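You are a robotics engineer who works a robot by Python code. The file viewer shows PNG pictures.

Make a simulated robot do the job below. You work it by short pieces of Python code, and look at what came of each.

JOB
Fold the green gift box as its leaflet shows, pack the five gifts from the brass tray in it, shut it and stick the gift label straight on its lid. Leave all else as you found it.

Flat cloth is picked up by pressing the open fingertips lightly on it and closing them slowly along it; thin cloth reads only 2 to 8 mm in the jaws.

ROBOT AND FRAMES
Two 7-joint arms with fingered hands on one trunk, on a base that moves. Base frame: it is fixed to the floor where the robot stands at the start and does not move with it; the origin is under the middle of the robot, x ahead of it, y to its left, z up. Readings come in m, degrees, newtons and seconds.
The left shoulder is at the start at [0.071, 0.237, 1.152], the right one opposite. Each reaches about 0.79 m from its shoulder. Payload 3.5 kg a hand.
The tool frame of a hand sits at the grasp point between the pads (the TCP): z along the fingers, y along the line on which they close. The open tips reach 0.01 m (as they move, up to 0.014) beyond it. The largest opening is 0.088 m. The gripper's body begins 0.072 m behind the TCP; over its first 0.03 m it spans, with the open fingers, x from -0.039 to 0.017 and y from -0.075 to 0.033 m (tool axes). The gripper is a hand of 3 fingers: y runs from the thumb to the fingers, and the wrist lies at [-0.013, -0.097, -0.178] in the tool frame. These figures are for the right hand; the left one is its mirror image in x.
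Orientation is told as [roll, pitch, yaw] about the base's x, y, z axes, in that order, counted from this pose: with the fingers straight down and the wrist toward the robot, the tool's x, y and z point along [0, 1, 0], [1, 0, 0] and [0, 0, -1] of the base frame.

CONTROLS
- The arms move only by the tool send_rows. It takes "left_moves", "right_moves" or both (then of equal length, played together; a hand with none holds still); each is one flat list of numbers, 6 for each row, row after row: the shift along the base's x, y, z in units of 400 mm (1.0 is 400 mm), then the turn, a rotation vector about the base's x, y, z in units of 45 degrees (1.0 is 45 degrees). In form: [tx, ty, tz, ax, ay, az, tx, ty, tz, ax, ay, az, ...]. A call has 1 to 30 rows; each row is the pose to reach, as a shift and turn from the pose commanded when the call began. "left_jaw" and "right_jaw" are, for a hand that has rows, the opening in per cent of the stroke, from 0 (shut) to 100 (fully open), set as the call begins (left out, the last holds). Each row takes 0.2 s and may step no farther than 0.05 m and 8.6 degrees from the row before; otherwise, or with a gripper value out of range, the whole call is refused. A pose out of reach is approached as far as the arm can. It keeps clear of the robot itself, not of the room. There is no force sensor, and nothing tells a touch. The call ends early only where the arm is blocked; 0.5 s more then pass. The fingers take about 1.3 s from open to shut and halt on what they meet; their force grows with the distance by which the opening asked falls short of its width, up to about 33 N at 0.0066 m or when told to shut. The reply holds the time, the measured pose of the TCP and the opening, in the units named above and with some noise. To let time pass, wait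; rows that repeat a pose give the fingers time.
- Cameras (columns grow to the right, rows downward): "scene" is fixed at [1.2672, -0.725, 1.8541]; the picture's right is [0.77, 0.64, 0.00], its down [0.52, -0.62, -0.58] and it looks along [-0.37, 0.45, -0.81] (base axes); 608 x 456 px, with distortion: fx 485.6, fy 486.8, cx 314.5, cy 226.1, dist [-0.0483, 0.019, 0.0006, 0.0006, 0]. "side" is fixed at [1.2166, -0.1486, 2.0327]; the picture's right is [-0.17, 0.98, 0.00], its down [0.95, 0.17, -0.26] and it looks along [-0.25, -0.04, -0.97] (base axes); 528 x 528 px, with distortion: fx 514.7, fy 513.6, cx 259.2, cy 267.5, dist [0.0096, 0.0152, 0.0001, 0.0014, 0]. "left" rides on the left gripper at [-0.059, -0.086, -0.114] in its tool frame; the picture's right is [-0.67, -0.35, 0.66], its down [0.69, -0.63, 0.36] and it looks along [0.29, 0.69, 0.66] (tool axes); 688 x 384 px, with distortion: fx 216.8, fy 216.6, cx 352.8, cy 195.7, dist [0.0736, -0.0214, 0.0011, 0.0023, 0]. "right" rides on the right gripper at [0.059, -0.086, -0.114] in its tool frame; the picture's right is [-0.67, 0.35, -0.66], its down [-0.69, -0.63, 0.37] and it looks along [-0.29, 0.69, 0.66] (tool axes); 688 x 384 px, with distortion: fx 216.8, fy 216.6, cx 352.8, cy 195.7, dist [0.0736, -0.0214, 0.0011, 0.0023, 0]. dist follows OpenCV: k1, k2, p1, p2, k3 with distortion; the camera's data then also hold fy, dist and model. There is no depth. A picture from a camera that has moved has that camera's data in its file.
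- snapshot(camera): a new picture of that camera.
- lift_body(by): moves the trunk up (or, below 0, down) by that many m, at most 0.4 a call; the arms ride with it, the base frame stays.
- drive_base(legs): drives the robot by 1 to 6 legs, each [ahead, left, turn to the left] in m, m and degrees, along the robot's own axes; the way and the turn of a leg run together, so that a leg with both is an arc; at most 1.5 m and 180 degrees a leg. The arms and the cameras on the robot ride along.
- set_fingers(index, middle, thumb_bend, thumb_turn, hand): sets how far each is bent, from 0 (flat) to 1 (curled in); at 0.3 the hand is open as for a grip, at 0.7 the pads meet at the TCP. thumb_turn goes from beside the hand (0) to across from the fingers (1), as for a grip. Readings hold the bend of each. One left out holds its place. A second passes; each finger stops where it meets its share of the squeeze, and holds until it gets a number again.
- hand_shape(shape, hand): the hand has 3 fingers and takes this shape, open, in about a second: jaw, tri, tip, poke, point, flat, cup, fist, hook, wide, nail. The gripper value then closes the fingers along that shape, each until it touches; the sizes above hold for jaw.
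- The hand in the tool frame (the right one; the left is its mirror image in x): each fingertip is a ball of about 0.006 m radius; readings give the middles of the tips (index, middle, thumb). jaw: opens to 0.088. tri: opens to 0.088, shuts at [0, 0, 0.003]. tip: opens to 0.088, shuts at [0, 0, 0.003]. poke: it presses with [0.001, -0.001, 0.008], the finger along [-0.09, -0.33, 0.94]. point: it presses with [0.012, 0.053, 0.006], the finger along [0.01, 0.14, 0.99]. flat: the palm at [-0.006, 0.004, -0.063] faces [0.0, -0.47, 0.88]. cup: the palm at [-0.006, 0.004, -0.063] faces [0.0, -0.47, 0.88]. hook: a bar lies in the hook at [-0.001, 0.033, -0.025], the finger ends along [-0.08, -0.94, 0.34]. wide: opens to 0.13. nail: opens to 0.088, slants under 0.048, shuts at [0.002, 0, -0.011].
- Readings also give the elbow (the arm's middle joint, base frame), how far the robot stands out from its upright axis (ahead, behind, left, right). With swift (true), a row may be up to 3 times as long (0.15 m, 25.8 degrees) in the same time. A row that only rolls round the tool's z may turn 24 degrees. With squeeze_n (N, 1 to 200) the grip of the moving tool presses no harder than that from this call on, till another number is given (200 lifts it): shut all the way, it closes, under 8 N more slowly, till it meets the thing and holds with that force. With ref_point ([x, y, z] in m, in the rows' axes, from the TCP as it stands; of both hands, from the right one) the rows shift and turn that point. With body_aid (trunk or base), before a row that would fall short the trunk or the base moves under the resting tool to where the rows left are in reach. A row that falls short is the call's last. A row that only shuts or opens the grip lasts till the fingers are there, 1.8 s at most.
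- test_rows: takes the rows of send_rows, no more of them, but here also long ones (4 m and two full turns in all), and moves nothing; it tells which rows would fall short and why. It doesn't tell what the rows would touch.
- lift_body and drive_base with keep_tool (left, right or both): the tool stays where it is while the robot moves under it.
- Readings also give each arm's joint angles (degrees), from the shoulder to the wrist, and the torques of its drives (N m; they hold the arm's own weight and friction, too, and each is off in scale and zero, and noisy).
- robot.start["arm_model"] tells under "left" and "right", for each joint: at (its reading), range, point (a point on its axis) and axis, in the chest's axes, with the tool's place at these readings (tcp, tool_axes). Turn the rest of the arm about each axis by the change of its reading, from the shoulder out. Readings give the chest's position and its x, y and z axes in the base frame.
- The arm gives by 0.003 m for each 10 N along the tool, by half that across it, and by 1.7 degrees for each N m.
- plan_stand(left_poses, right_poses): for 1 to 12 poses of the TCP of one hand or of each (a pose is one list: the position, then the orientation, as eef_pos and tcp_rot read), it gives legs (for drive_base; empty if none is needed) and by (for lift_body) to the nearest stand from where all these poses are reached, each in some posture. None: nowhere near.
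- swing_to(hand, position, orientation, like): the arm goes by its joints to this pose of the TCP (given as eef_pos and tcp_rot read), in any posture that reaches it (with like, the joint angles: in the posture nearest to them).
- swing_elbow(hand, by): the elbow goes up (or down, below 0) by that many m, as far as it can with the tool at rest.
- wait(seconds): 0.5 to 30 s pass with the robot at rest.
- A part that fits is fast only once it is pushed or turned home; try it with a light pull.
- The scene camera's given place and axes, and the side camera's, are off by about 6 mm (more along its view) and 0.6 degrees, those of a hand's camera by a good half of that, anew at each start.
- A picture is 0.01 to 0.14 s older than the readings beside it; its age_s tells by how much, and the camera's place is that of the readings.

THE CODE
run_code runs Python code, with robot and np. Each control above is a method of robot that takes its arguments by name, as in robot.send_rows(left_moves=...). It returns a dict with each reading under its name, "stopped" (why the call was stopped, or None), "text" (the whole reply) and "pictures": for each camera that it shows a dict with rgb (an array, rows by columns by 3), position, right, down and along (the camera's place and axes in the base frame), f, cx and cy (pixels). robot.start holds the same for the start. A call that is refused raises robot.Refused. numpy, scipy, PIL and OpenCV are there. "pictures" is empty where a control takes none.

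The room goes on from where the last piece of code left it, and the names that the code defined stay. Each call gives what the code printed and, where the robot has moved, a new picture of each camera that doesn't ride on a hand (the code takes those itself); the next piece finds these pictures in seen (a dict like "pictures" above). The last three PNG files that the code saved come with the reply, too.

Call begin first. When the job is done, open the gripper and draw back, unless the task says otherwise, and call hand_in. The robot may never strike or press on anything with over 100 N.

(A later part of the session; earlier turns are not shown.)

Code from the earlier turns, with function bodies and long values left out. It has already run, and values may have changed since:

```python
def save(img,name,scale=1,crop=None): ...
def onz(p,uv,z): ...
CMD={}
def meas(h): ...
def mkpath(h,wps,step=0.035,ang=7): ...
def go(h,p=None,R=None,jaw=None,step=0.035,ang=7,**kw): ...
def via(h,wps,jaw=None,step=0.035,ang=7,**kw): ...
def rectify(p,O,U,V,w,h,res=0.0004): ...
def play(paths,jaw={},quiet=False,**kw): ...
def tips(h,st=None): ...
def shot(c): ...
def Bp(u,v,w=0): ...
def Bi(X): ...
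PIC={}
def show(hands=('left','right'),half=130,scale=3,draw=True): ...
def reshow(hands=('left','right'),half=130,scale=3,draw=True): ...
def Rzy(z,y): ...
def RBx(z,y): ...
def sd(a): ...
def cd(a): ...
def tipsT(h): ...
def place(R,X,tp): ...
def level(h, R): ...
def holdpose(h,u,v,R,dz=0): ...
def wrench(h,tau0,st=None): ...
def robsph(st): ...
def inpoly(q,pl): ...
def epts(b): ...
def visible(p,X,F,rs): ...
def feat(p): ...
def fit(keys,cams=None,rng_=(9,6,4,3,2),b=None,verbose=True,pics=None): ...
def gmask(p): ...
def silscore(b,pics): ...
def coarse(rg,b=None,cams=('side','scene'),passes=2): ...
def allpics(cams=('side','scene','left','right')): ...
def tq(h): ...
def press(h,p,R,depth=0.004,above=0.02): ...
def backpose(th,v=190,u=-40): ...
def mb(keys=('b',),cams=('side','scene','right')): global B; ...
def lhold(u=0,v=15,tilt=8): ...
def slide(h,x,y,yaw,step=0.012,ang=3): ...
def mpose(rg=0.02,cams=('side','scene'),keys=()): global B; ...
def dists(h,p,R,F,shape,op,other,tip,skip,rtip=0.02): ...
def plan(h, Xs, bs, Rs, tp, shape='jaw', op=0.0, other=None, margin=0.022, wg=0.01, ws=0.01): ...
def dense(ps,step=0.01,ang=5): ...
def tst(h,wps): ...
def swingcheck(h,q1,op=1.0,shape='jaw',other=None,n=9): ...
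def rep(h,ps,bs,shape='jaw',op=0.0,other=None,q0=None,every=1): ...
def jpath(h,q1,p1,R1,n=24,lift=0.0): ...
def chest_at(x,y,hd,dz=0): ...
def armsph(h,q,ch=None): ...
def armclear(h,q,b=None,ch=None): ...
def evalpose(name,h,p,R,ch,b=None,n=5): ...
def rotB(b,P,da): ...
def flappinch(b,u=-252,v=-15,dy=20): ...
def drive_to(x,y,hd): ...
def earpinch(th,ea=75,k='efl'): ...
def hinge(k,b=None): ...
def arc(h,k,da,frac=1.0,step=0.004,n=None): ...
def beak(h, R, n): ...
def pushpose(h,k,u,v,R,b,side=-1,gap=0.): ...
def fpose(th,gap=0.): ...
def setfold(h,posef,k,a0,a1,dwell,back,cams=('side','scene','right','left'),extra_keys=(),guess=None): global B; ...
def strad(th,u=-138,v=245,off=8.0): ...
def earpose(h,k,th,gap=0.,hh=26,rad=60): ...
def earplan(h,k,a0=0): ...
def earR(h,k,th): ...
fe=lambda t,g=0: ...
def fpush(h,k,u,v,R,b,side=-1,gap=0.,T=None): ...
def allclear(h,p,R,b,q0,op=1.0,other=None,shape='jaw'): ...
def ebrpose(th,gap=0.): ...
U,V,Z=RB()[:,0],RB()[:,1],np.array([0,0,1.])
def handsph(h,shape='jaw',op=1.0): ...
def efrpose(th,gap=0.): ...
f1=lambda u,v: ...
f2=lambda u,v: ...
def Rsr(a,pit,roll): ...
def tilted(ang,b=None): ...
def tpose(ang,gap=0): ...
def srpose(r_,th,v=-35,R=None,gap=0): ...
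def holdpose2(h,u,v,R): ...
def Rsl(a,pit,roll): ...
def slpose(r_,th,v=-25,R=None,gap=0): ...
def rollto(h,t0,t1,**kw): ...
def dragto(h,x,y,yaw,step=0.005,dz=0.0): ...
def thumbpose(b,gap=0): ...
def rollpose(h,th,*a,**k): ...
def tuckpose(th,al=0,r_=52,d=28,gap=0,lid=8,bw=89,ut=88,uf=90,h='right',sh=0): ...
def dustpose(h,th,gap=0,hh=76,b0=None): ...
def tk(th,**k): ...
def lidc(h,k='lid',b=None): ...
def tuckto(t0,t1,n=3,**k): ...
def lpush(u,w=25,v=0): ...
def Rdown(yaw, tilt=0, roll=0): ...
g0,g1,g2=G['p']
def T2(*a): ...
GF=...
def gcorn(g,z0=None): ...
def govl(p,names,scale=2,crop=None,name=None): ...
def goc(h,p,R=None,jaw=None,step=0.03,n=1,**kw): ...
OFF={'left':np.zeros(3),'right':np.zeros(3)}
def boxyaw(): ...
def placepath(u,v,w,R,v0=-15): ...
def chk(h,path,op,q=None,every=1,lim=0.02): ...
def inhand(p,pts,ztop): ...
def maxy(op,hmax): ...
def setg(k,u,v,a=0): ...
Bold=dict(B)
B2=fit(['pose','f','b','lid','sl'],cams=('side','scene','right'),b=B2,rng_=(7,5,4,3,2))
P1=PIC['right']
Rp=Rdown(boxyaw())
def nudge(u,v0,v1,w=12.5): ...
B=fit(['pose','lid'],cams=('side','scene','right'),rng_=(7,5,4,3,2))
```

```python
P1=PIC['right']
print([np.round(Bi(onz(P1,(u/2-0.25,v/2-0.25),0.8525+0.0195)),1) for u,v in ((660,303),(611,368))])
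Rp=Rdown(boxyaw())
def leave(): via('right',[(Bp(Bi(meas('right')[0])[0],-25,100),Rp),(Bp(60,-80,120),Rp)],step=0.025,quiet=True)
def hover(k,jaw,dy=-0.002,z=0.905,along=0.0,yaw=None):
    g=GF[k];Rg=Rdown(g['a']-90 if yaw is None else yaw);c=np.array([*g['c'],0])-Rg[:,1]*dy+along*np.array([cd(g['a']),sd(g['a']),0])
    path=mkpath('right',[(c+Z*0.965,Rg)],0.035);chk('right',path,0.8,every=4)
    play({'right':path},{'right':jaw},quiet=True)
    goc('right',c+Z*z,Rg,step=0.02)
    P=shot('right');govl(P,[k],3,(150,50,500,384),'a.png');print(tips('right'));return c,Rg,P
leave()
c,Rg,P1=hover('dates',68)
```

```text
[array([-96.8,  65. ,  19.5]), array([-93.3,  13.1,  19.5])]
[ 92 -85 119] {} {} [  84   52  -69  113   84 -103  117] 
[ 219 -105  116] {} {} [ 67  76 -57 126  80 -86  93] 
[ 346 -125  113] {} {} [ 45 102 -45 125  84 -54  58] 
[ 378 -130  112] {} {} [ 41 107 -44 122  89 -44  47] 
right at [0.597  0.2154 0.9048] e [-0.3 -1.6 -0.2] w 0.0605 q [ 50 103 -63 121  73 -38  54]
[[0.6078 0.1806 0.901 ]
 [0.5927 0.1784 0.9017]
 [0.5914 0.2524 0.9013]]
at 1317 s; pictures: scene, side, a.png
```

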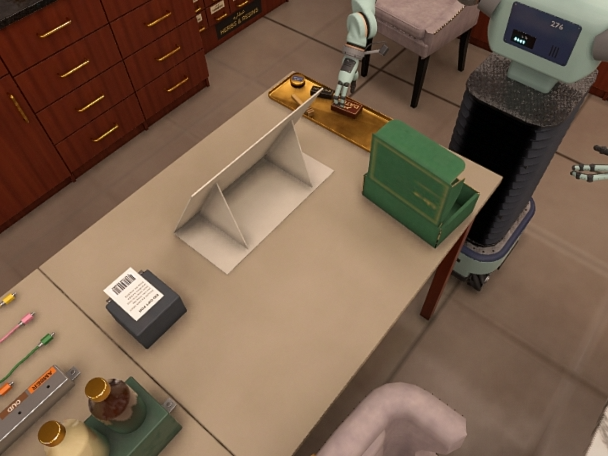

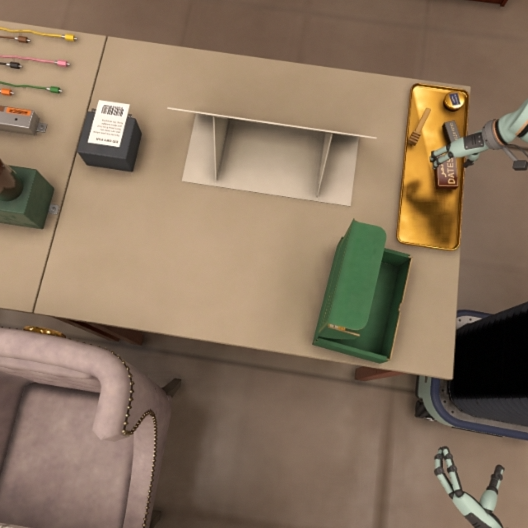

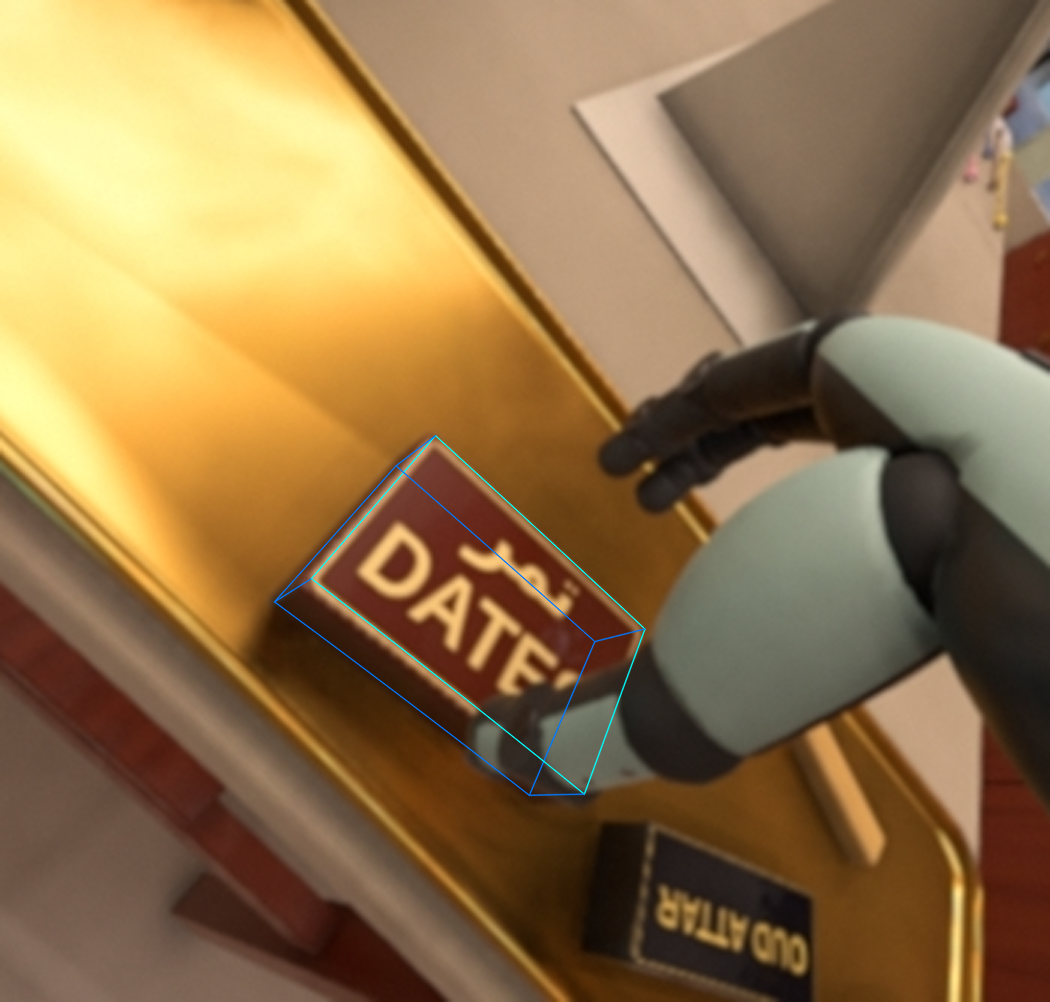

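```python
def grab(c,Rg,z=0.867,sq=10,lift=0.975):
    goc('right',c+Z*(z+0.012),Rg,step=0.008)
    goc('right',c+Z*z,Rg,step=0.004)
    P=shot('right');save(P['rgb'],'a.png',2)
    go('right',None,None,jaw=0,squeeze_n=sq);zg=meas('right')[0][2]
    go('right',CMD['right'][0]+Z*0.02,step=0.006)
    p=CMD['right'][0].copy();p[2]=lift
    go('right',p,step=0.015)
    P=shot('right');save(P['rgb'],'b.png',2);print(tipsT('right'));return zg,P
zg,P1=grab(c-Rg[:,1]*0.002,Rg,0.8675)
```

```text
right at [0.5967 0.2195 0.8794] e [-0.3  0.5 -0.1] w 0.0605 q [ 46 101 -64 120  66 -36  57]
right at [0.5977 0.2183 0.8672] e [ 0.7 -0.7 -0.3] w 0.0605 q [ 48  99 -67 119  62 -34  59]
right [0.5967 0.2191 0.8681] [0.2, 0.0, -81.0] w 0.0449 err [-0.7  0.7  0.3] 0.2 q [ 48  99 -67 119  61 -34  60]
right [0.5979 0.2196 0.8883] [0.1, 0.0, -81.0] w 0.0446 err [0.5 1.2 0.5] 0.1 q [ 50 101 -67 121  66 -36  57]
right [0.5975 0.2199 0.9759] [0.1, 0.0, -81.0] w 0.0446 err [0.1 1.5 0.9] 0.1 q [ 58 109 -61 124  90 -44  46]
[[ 0.0046  0.0274  0.003 ]
 [-0.0096  0.0288  0.0031]
 [-0.0006 -0.0291  0.0017]]
at 1324 s; pictures: scene, side, a.png, b.png
```

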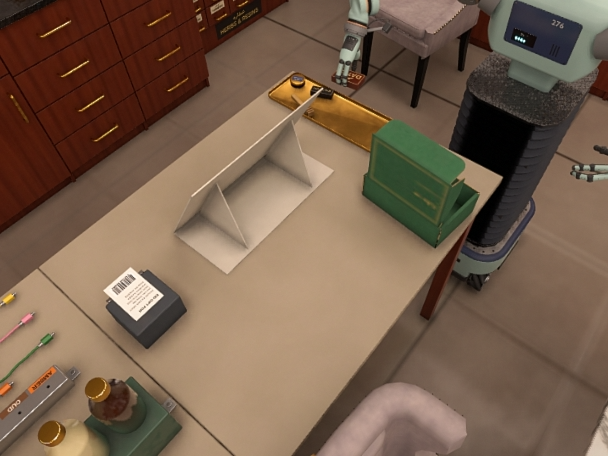

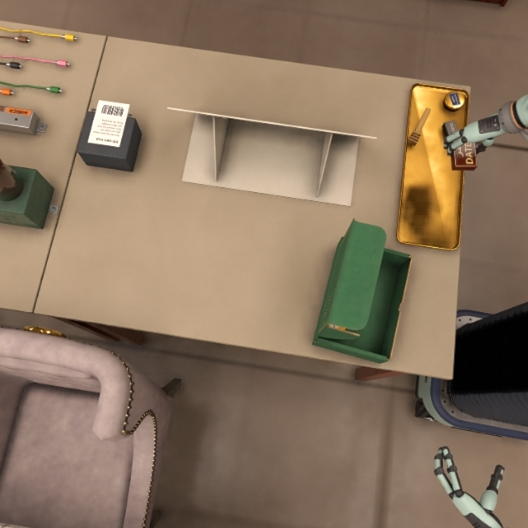

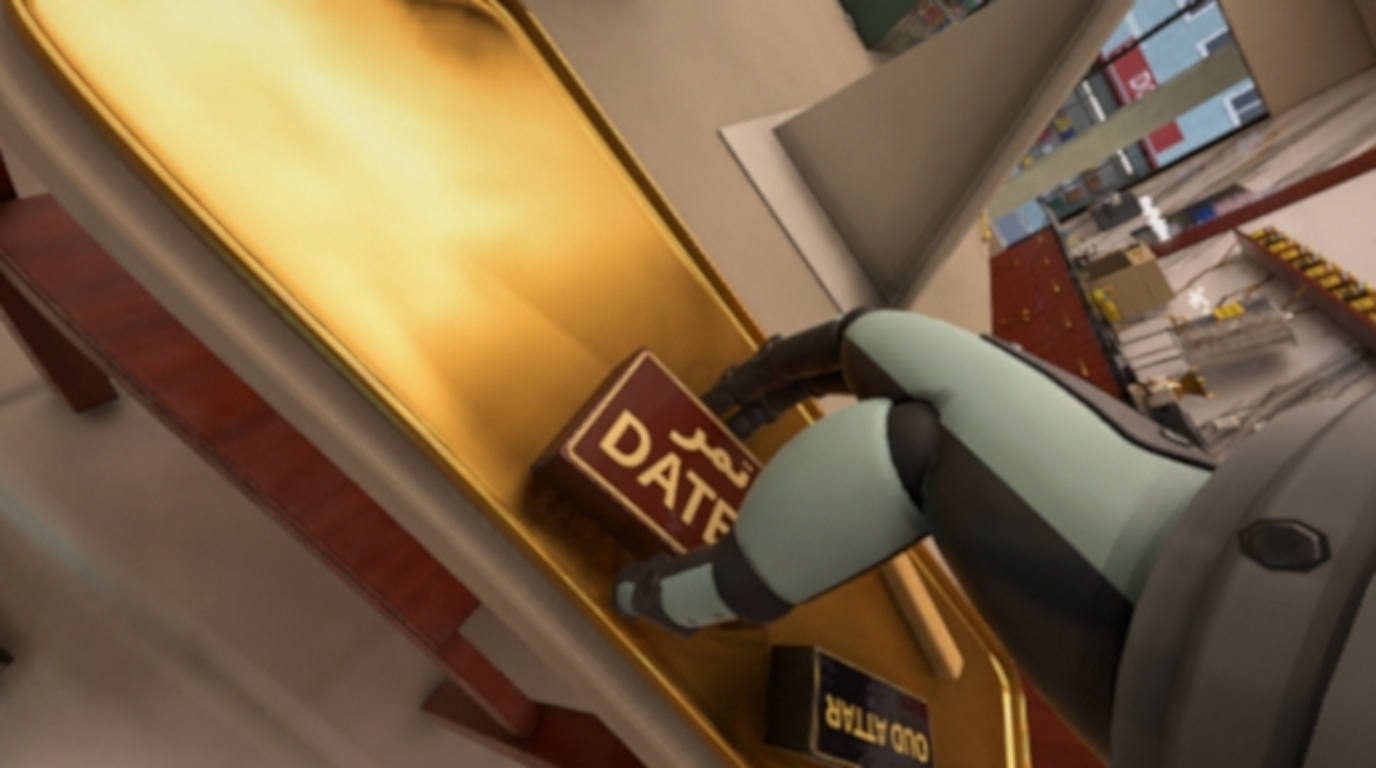

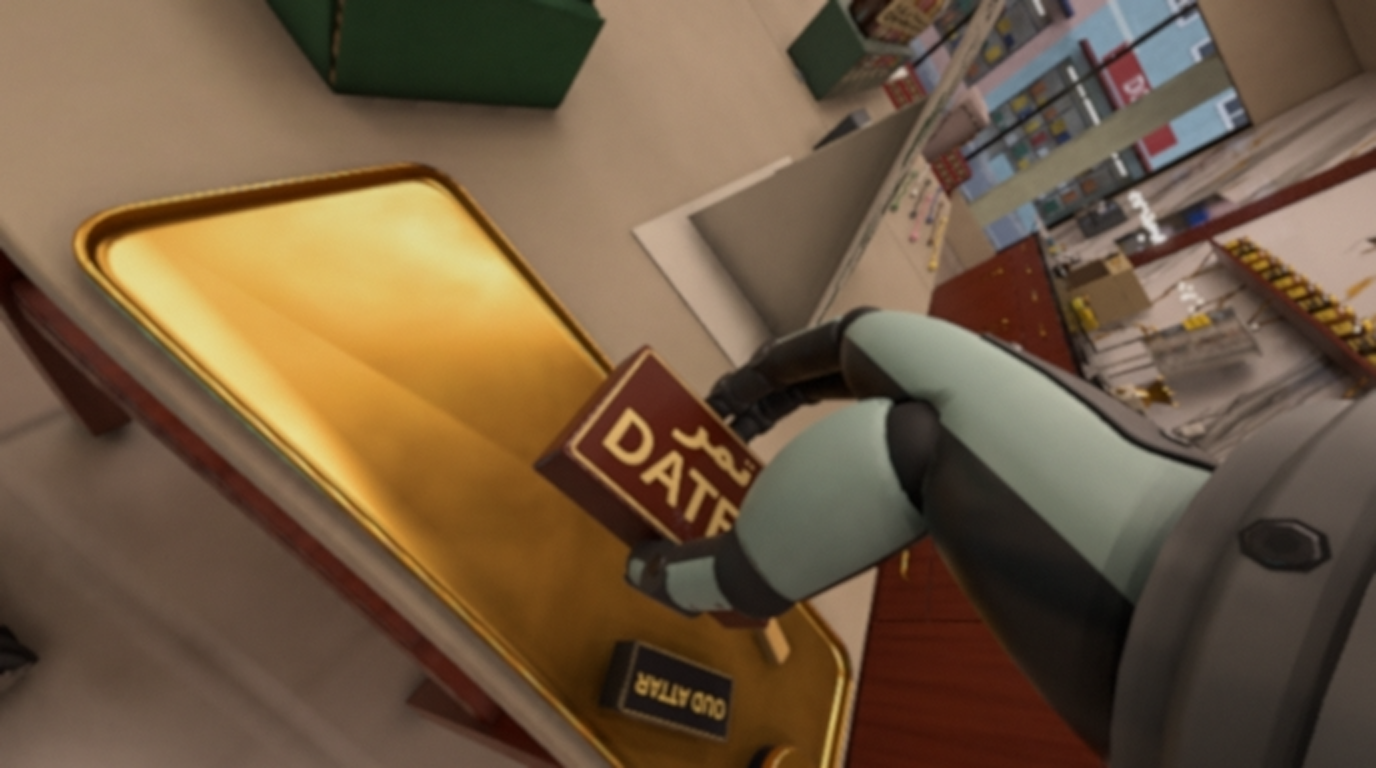

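```python
print(inhand(P1,[(646,346),(559,446)],meas('right')[0][2]+0.008))
def carry(u,v,w,R,op=0.6,v0=-15):
    pp=[(Bp(125,-85,122),R)]+placepath(u,v,w+7,R,v0)
    chk('right',mkpath('right',pp,0.04),op,every=2)
    via('right',pp[:3],step=0.025,quiet=True)
    via('right',pp[3:5],step=0.012,quiet=True)
    goc('right',*pp[5],step=0.006)
carry(40,17,zg*1000-853,Rp)
show(hands=('right',))
```

```text
[[ 41.2  22.3  -7.9]
 [ 42.4 -24.9  -7.9]]
[ 342 -125  122] {} {} [ 58 102 -57 125  84 -54  60] 
[ 269 -112  122] {} {} [ 61  87 -53 127  81 -76  83] 
[197 -98 122] {} {} [ 69  70 -56 124  82 -95 100] 
[125 -85 122] {} {} [  77   56  -62  116   84 -107  115] 
[ 68 -68 115] {} {} [  81   45  -64  106   82 -108  116] 
[ 40 -38 110] {} {} [  82   38  -63   95   79 -105  110] 
[40 -5 84] {} {} [ 78  34 -61  86  72 -99 102] 
[40 17 35] {'b': 19} {} [ 73  29 -59  76  63 -92  94] 
[40 17 22] {'base': 12, 'b': 18, 'table': 15} {} [ 71  27 -57  75  60 -91  92] 
right at [0.9187 0.0365 0.8747] e [0.5 0.6 0.1] w 0.0447 q [ 80  33 -72  78  68 -84  99]
at 1332 s; pictures: scene, side, fix.png, right.png
```

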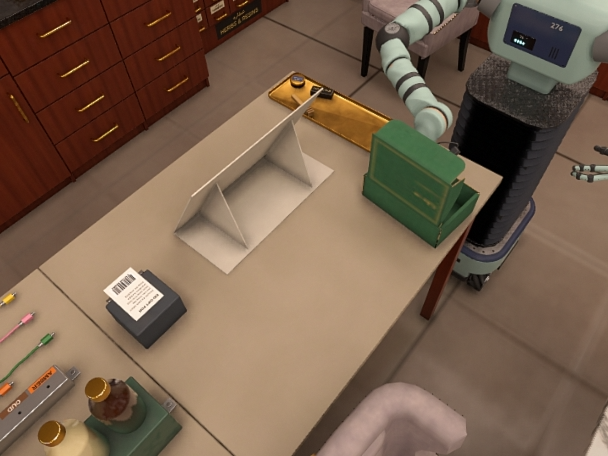

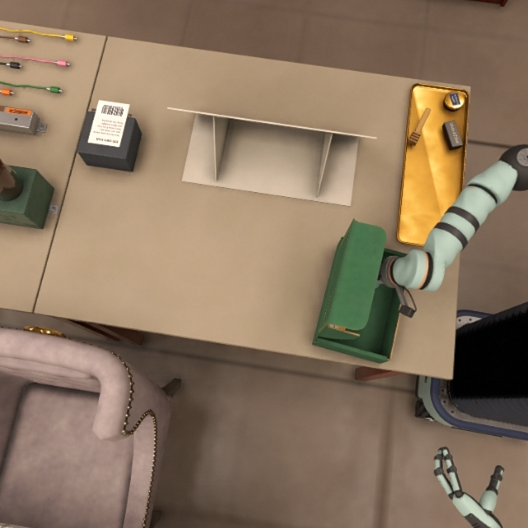

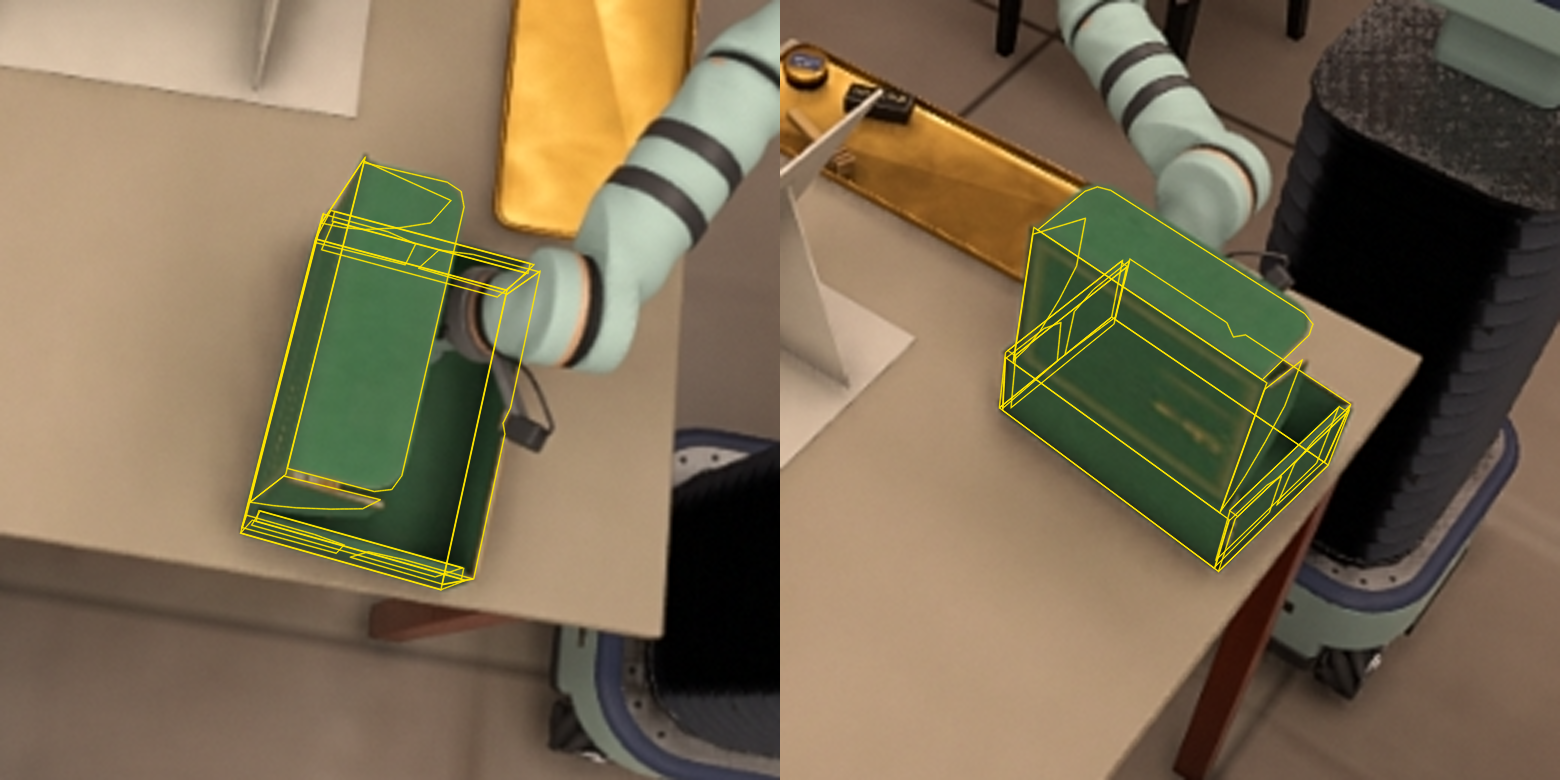

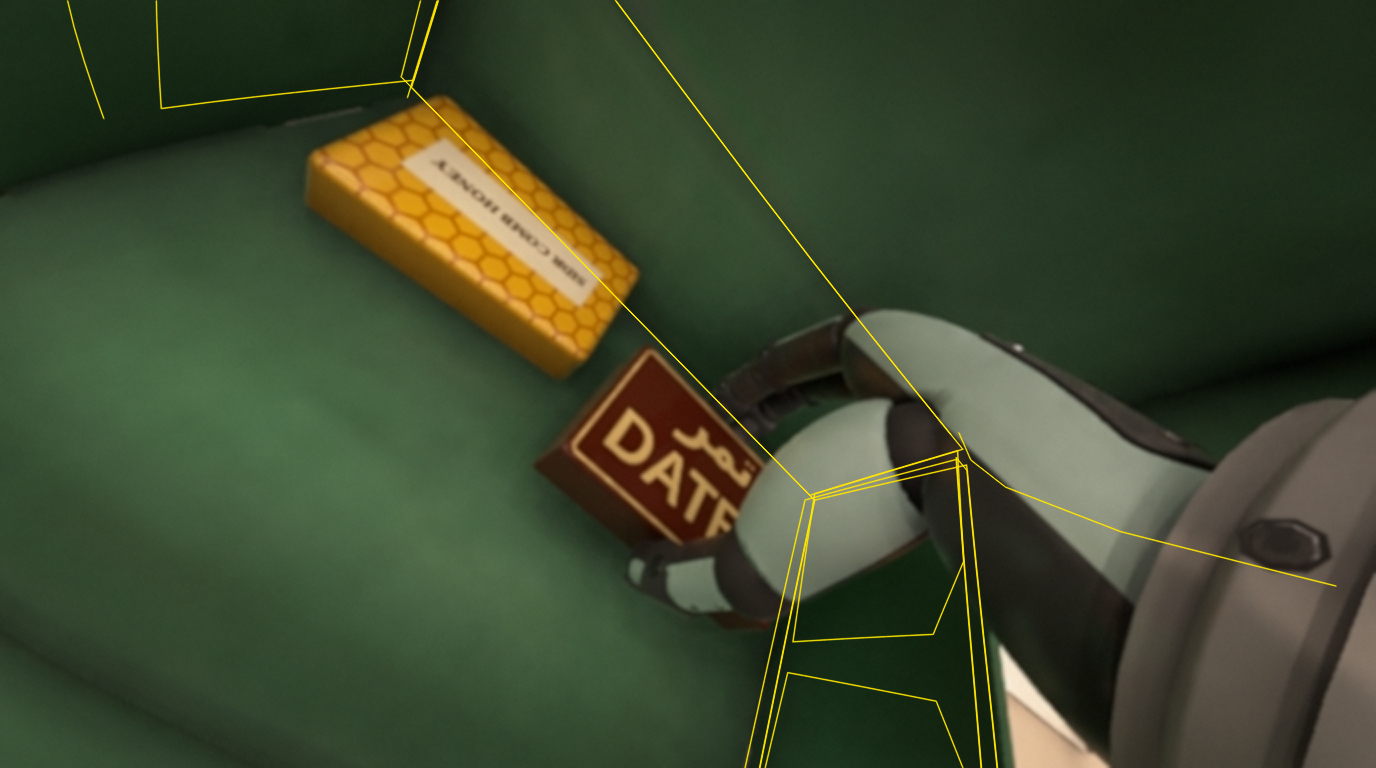

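```python
print([np.round(Bi(onz(PIC['right'],(u/2-0.25,v/2-0.25),0.8525+0.0195)),1) for u,v in ((445,95),(309,153),(583,362),(641,271))])
goc('right',Bp(40,17,zg*1000-853-0.5),Rp,step=0.003,n=0)
go('right',None,None,jaw=64)
via('right',[(Bp(40,16,44)+OFF['right'],Rp),(Bp(40,-12,50)+OFF['right'],Rp)],step=0.012)
show(hands=('right',))
B=fit(['pose','lid'],cams=('side','scene','right'),rng_=(7,5,4,3,2));reshow(('right',))
```

```text
[array([-99.6,  66.1,  19.5]), array([-92.9,  15.2,  19.5]), array([-12.6,  25.1,  19.5]), array([-20.3,  78.6,  19.5])]
right at [0.9177 0.0373 0.8678] e [-0.5  1.4  0.7] w 0.0444 q [ 80  32 -72  78  66 -84  99]
right [0.9181 0.0369 0.8682] [0.1, -0.1, -95.8] w 0.0549 err [-0.6  1.6  0.8] 0.2 q [ 80  32 -72  78  66 -84  99]
right [0.9211 0.0647 0.9026] [0.1, -0.1, -95.8] w 0.0549 err [-0.5  0.5 -0.2] 0.2 q [ 82  36 -72  88  71 -92 106]
fit x 0.9591(±0.2), y 0.0488(±0.2), yaw -185.9(±0.1), lid 6.0(±0.2)
at 1336 s; pictures: scene, side, fix.png, right.png
```

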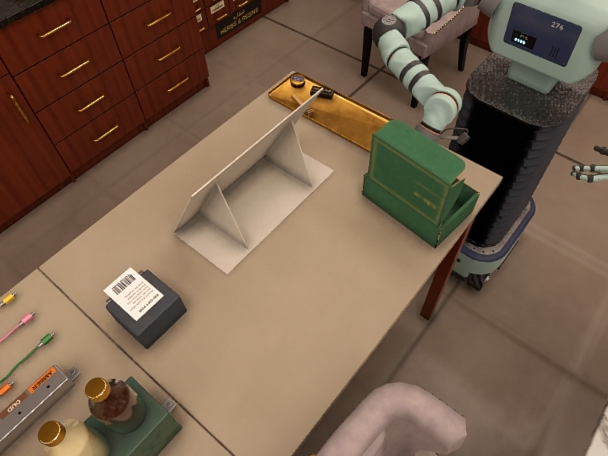

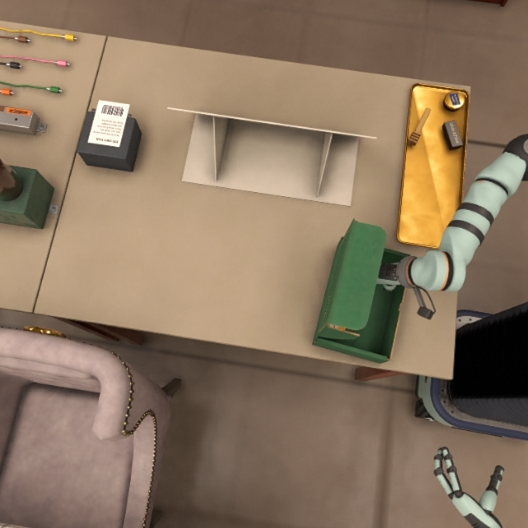

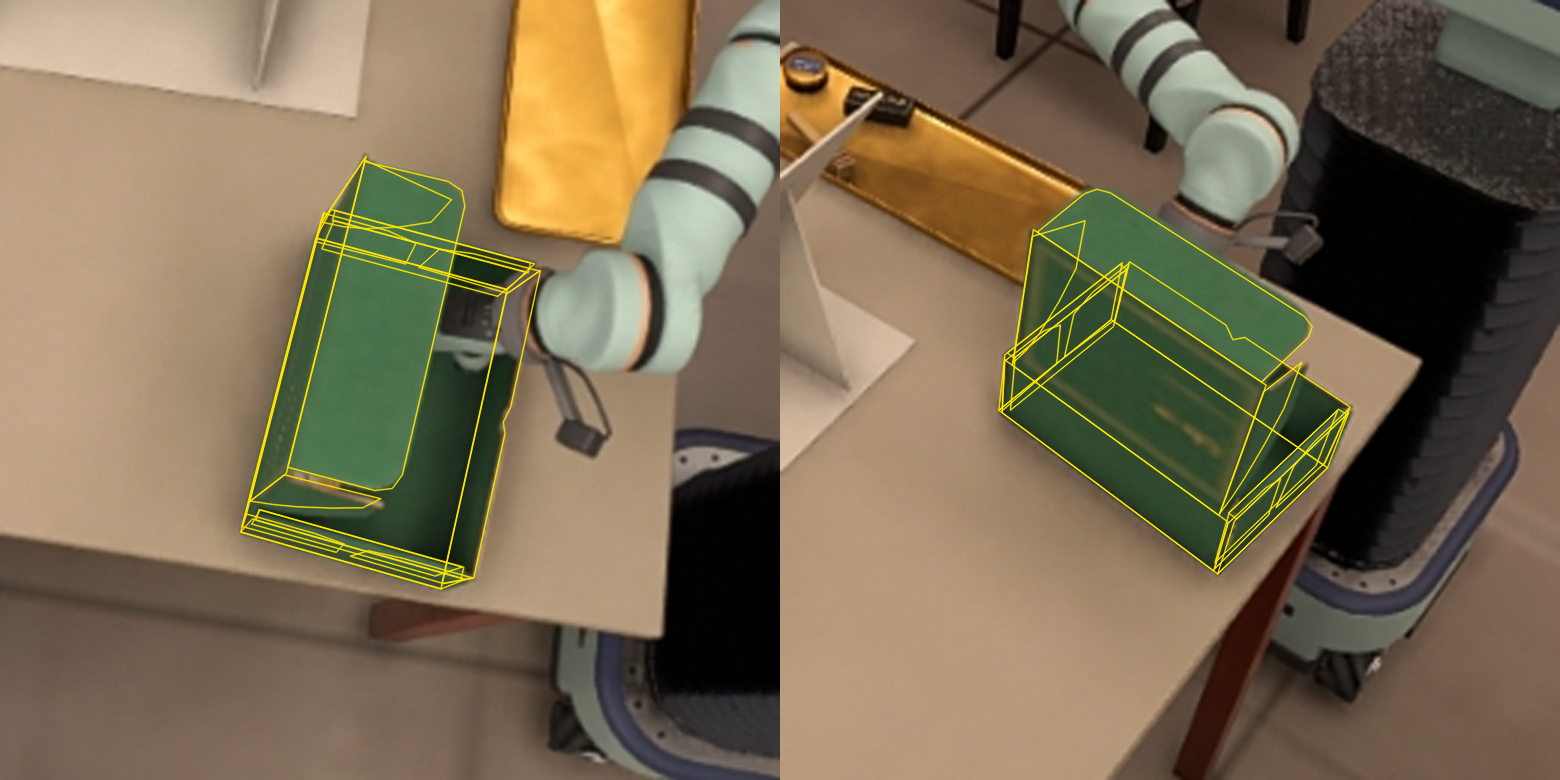

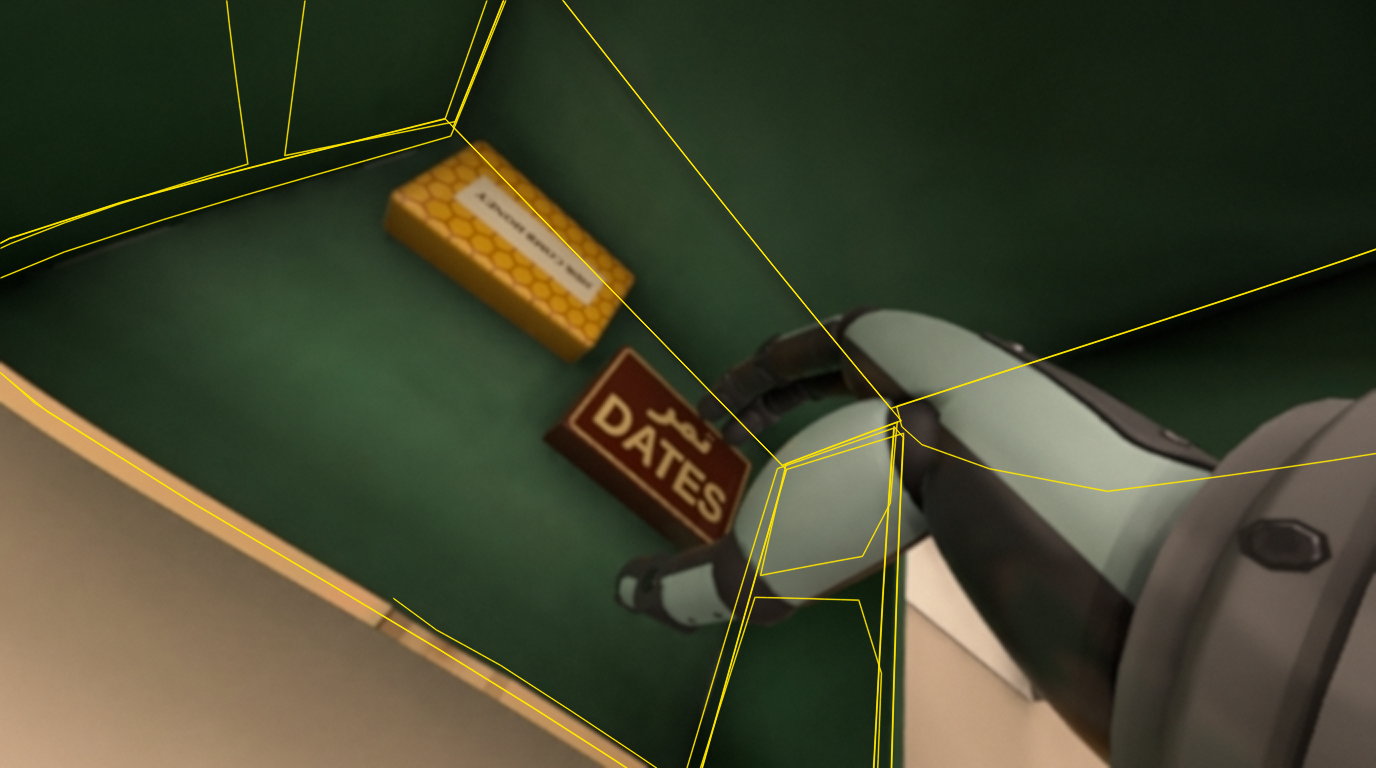

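```python
go('right',None,None,jaw=0)
nudge(35,-34,1)
show(hands=('right',))
B=fit(['pose','lid'],cams=('side','scene','right'),rng_=(7,5,4,3,2));Rp=Rdown(boxyaw())
go('right',Bp(50,-25,95),Rp,jaw=70,step=0.02)
P2=shot('right');save(P2['rgb'],'b.png',2)
leave()
c,Rg,P1=hover('tin',66,dy=0.0,yaw=-135)
```

```text
right [0.9212 0.0649 0.9028] [0.1, -0.1, -95.8] w 0.0 err [-0.4  0.7 -0. ] 0.2 q [ 82  36 -72  88  71 -92 106]
right at [0.9296 0.0858 0.8643] e [ 1.8 -0.4 -0.7] w 0.0 q [ 78  35 -74  90  66 -91 110]
right [0.9253 0.0521 0.8658] [0.1, -0.1, -95.7] w 0.0 err [-0.   2.4  1. ] 0.2 q [ 79  32 -73  81  66 -86 102]
right [0.9272 0.0663 0.9016] [0.1, -0.1, -95.7] w 0.0 err [ 0.2  0.7 -0.7] 0.2 q [ 82  36 -72  88  71 -92 107]
fit x 0.9590(±0.2), y 0.0477(±0.2), yaw -185.7(±0.1), lid 6.1(±0.2)
right [0.9106 0.0786 0.9473] [0.2, -0.1, -95.7] w 0.0604 err [-1.2  1.  -0.2] 0.2 q [ 85  41 -70  94  78 -97 109]
[ 94 -83 119] {} {} [  85   52  -70  113   85 -106  122] 
[232 -93 117] {} {} [  74   74  -63  124   84 -102  119] 
[ 369 -103  115] {} {} [ 57  94 -53 123  81 -87 108] 
[ 506 -113  113] {} {} [ 42 108 -48 112  81 -65  95] 
[ 575 -118  112] {} {} [ 37 111 -49 103  84 -57  87] 
right at [0.3994 0.2222 0.9046] e [ 0.4 -0.8 -0.4] w 0.0574 q [ 50 106 -70 103  72 -52  95]
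[[0.3782 0.1936 0.9009]
 [0.3686 0.203  0.9022]
 [0.4244 0.2475 0.9019]]
at 1354 s; pictures: scene, side, right.png, b.png, a.png
```

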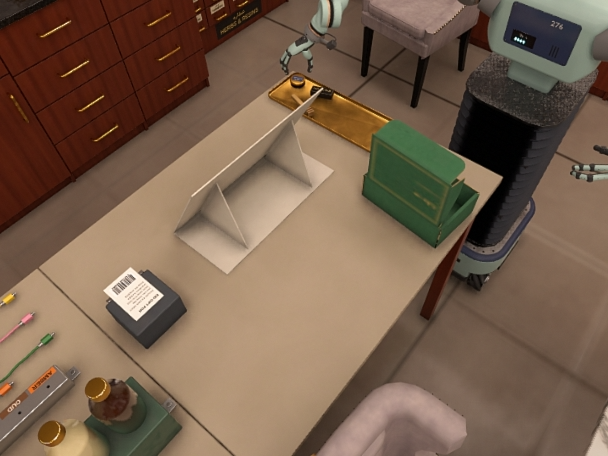

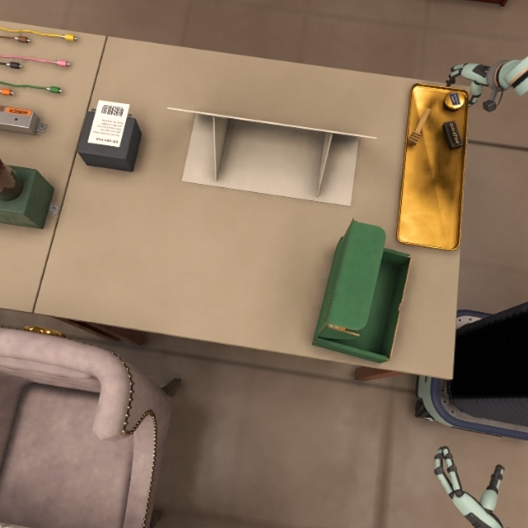

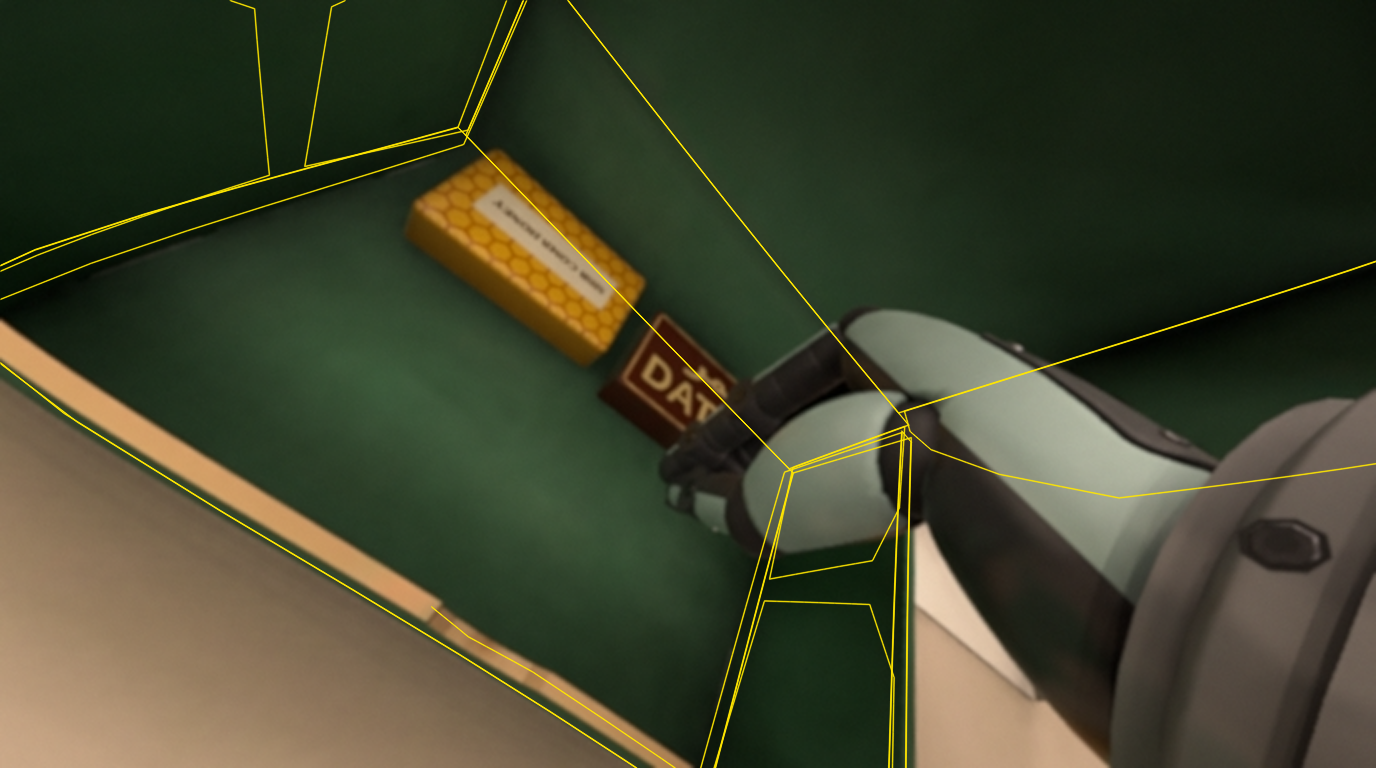

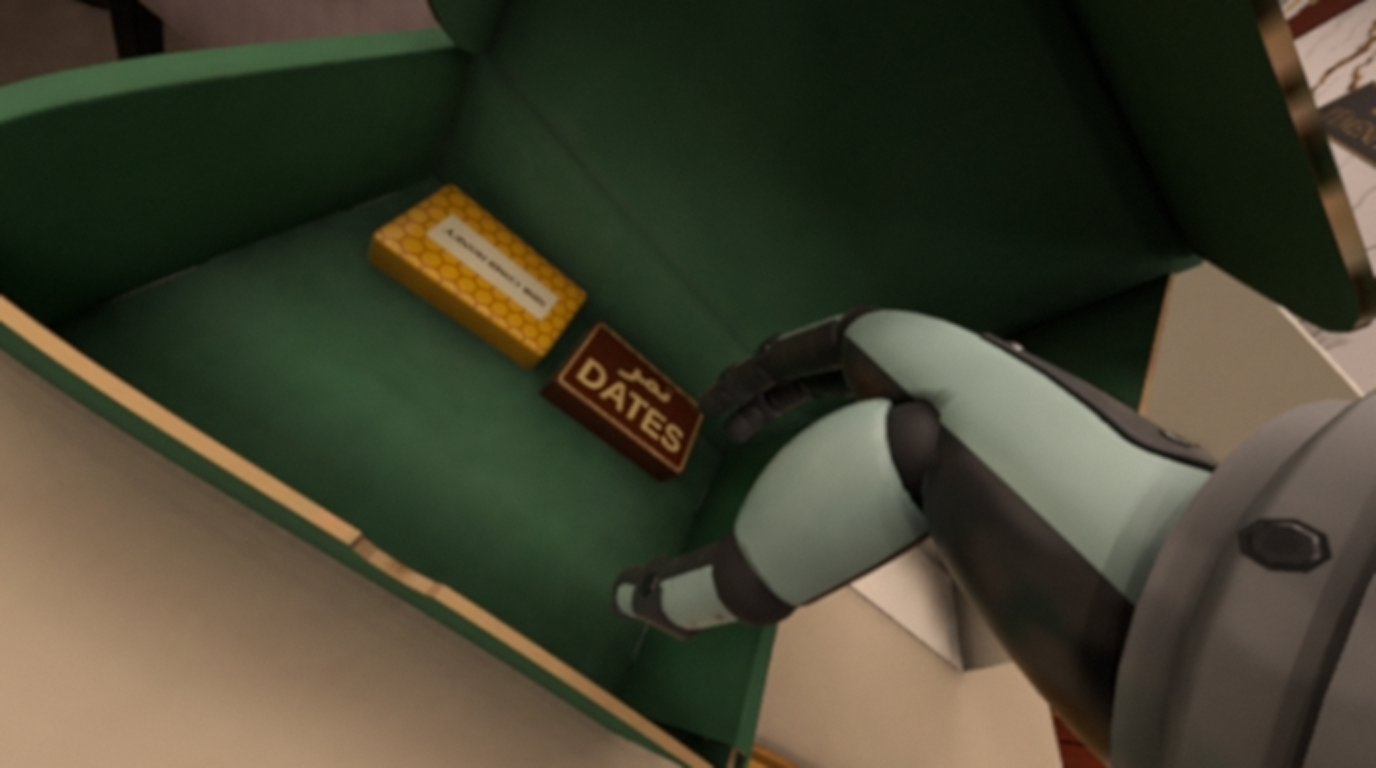

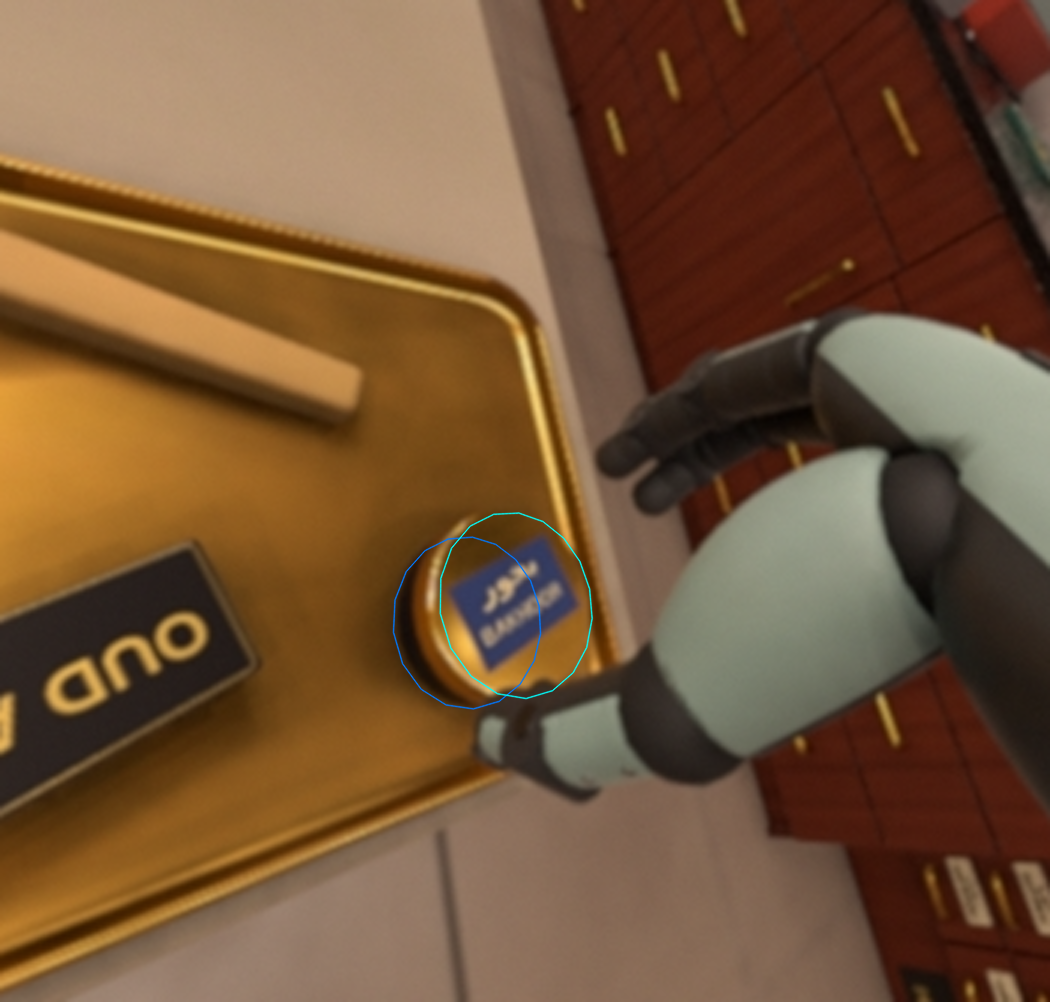

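```python
def c3(u,v): return (150+(u+0.5)/3-0.5,50+(v+0.5)/3-0.5)
for z in (0.860,0.864):
    print(z,[np.round(onz(P1,c3(*a),z)[:2],4) for a in ((545,345),(580,490),(615,640),(0,978),(250,868),(480,775),(0,158),(480,280))])
print('dates',[np.round(Bi(onz(P2,(u/2-0.25,v/2-0.25),0.8525+0.023)),1) for u,v in ((601,322),(555,378),(680,476),(705,408))])
print('honey',[np.round(Bi(onz(P2,(u/2-0.25,v/2-0.25),0.8525+0.0195)),1) for u,v in ((452,184),(372,236),(541,355),(587,294))])
print('walls',[np.round(Bi(onz(P2,(u/2-0.25,v/2-0.25),0.8525)),1) for u,v in ((110,300),(400,190),(632,662),(710,492))])
ims=[rectify(p,(0.56,0.10,z),(-1,0,0),(0,1,0),0.22,0.19,0.0004) for z in (0.863,0.877) for p in (P1,g2)]
save(np.vstack([np.hstack(ims[:2]),np.hstack(ims[2:])]),'r.png',1)
```

```text
0.86 [array([0.3567, 0.1346]), array([0.3555, 0.1889]), array([0.3549, 0.2377]), array([0.4908, 0.2623]), array([0.4575, 0.2608]), array([0.4078, 0.2602]), array([0.4954, 0.1134]), array([0.3794, 0.1134])]
0.864 [array([0.3604, 0.1373]), array([0.3592, 0.1902]), array([0.3586, 0.2377]), array([0.491 , 0.2617]), array([0.4586, 0.2602]), array([0.4102, 0.2596]), array([0.4955, 0.1166]), array([0.3825, 0.1166])]
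dates [array([-4.6, 64.8, 23. ]), array([-1.4, 17.5, 23. ]), array([81.8, 24.3, 23. ]), array([75.9, 74.8, 23. ])]
honey [array([-97.8,  64.1,  19.5]), array([-90.6,  13. ,  19.5]), array([-13.4,  24.4,  19.5]), array([-20.5,  75.9,  19.5])]
walls [array([-112.1,  -53.9,    0. ]), array([-113. ,   55.3,    0. ]), array([114.3, -54.1,   0. ]), array([117.3,  47.3,   0. ])]
at 1354 s; pictures: r.png
```

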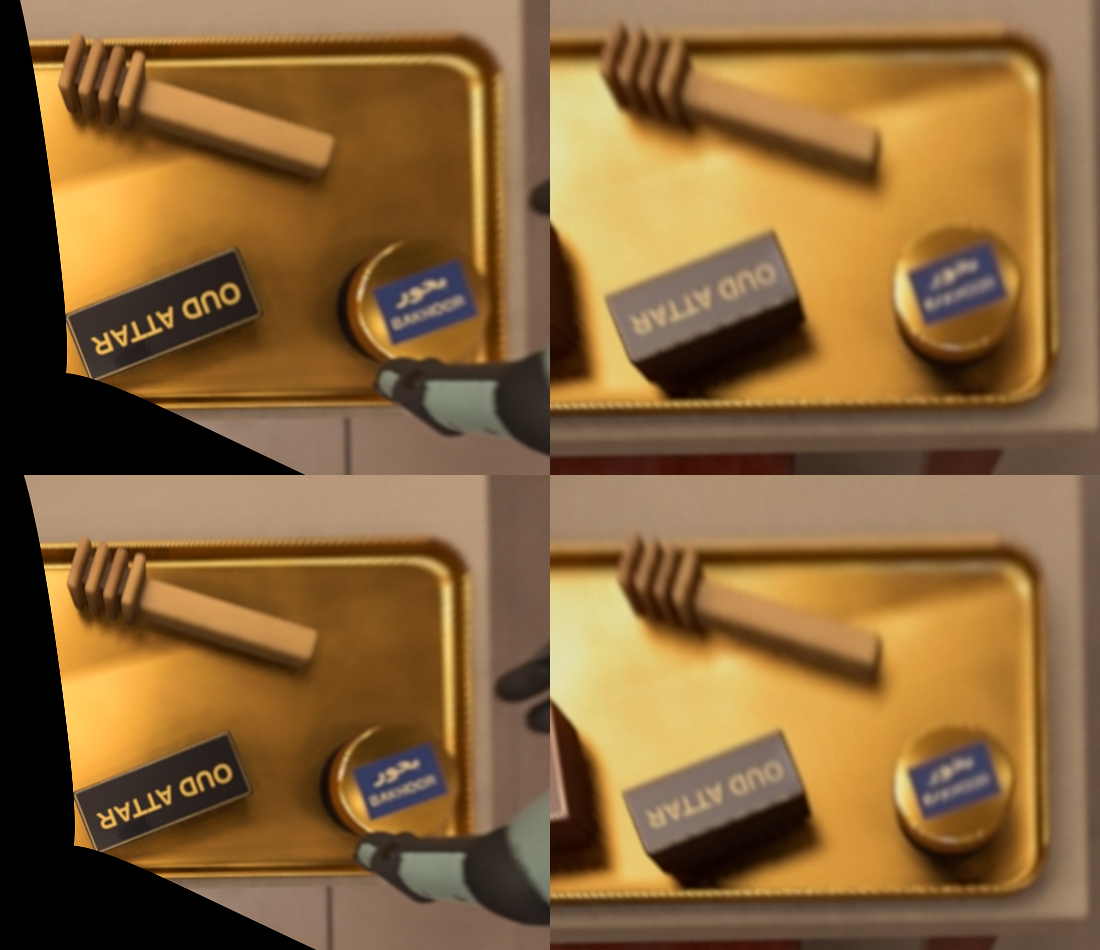

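```python
Rg=Rdown(-129);c=np.array([0.3997,0.2228,0])+Rg[:,0]*0.001
goc('right',c+Z*0.90,Rg);print(tips('right'))
zg,P1=grab(c,Rg,0.8685)
```

```text
right at [0.4012 0.2217 0.9   ] e [ 0.7 -0.5  0. ] w 0.0574 q [ 49 107 -70 102  71 -46  87]
[[0.3831 0.1911 0.8963]
 [0.3725 0.1995 0.8975]
 [0.4234 0.2495 0.8973]]
right at [0.399  0.2222 0.8807] e [-1.5  0.   0.2] w 0.0574 q [ 48 105 -71 101  68 -44  90]
right at [0.4001 0.2213 0.8682] e [-0.4 -0.9 -0.3] w 0.0574 q [ 47 103 -71 100  65 -43  91]
right [0.4001 0.2214 0.8681] [0.1, 0.0, -129.1] w 0.0438 err [-1.1  0.7 -1. ] 0.1 q [ 47 103 -71 100  65 -43  91]
right [0.4005 0.2219 0.8894] [0.1, 0.0, -129.1] w 0.042 err [-0.7  1.2  0.3] 0.1 q [ 48 106 -70 102  69 -45  89]
right [0.4017 0.2231 0.9745] [0.1, -0.1, -129.1] w 0.0421 err [ 0.5  2.4 -0.5] 0.2 q [ 53 113 -64 104  86 -53  78]
[[ 0.0044  0.0264  0.0029]
 [-0.0098  0.0274  0.0029]
 [-0.0009 -0.0281  0.0022]]
at 1362 s; pictures: scene, side, a.png, b.png
```

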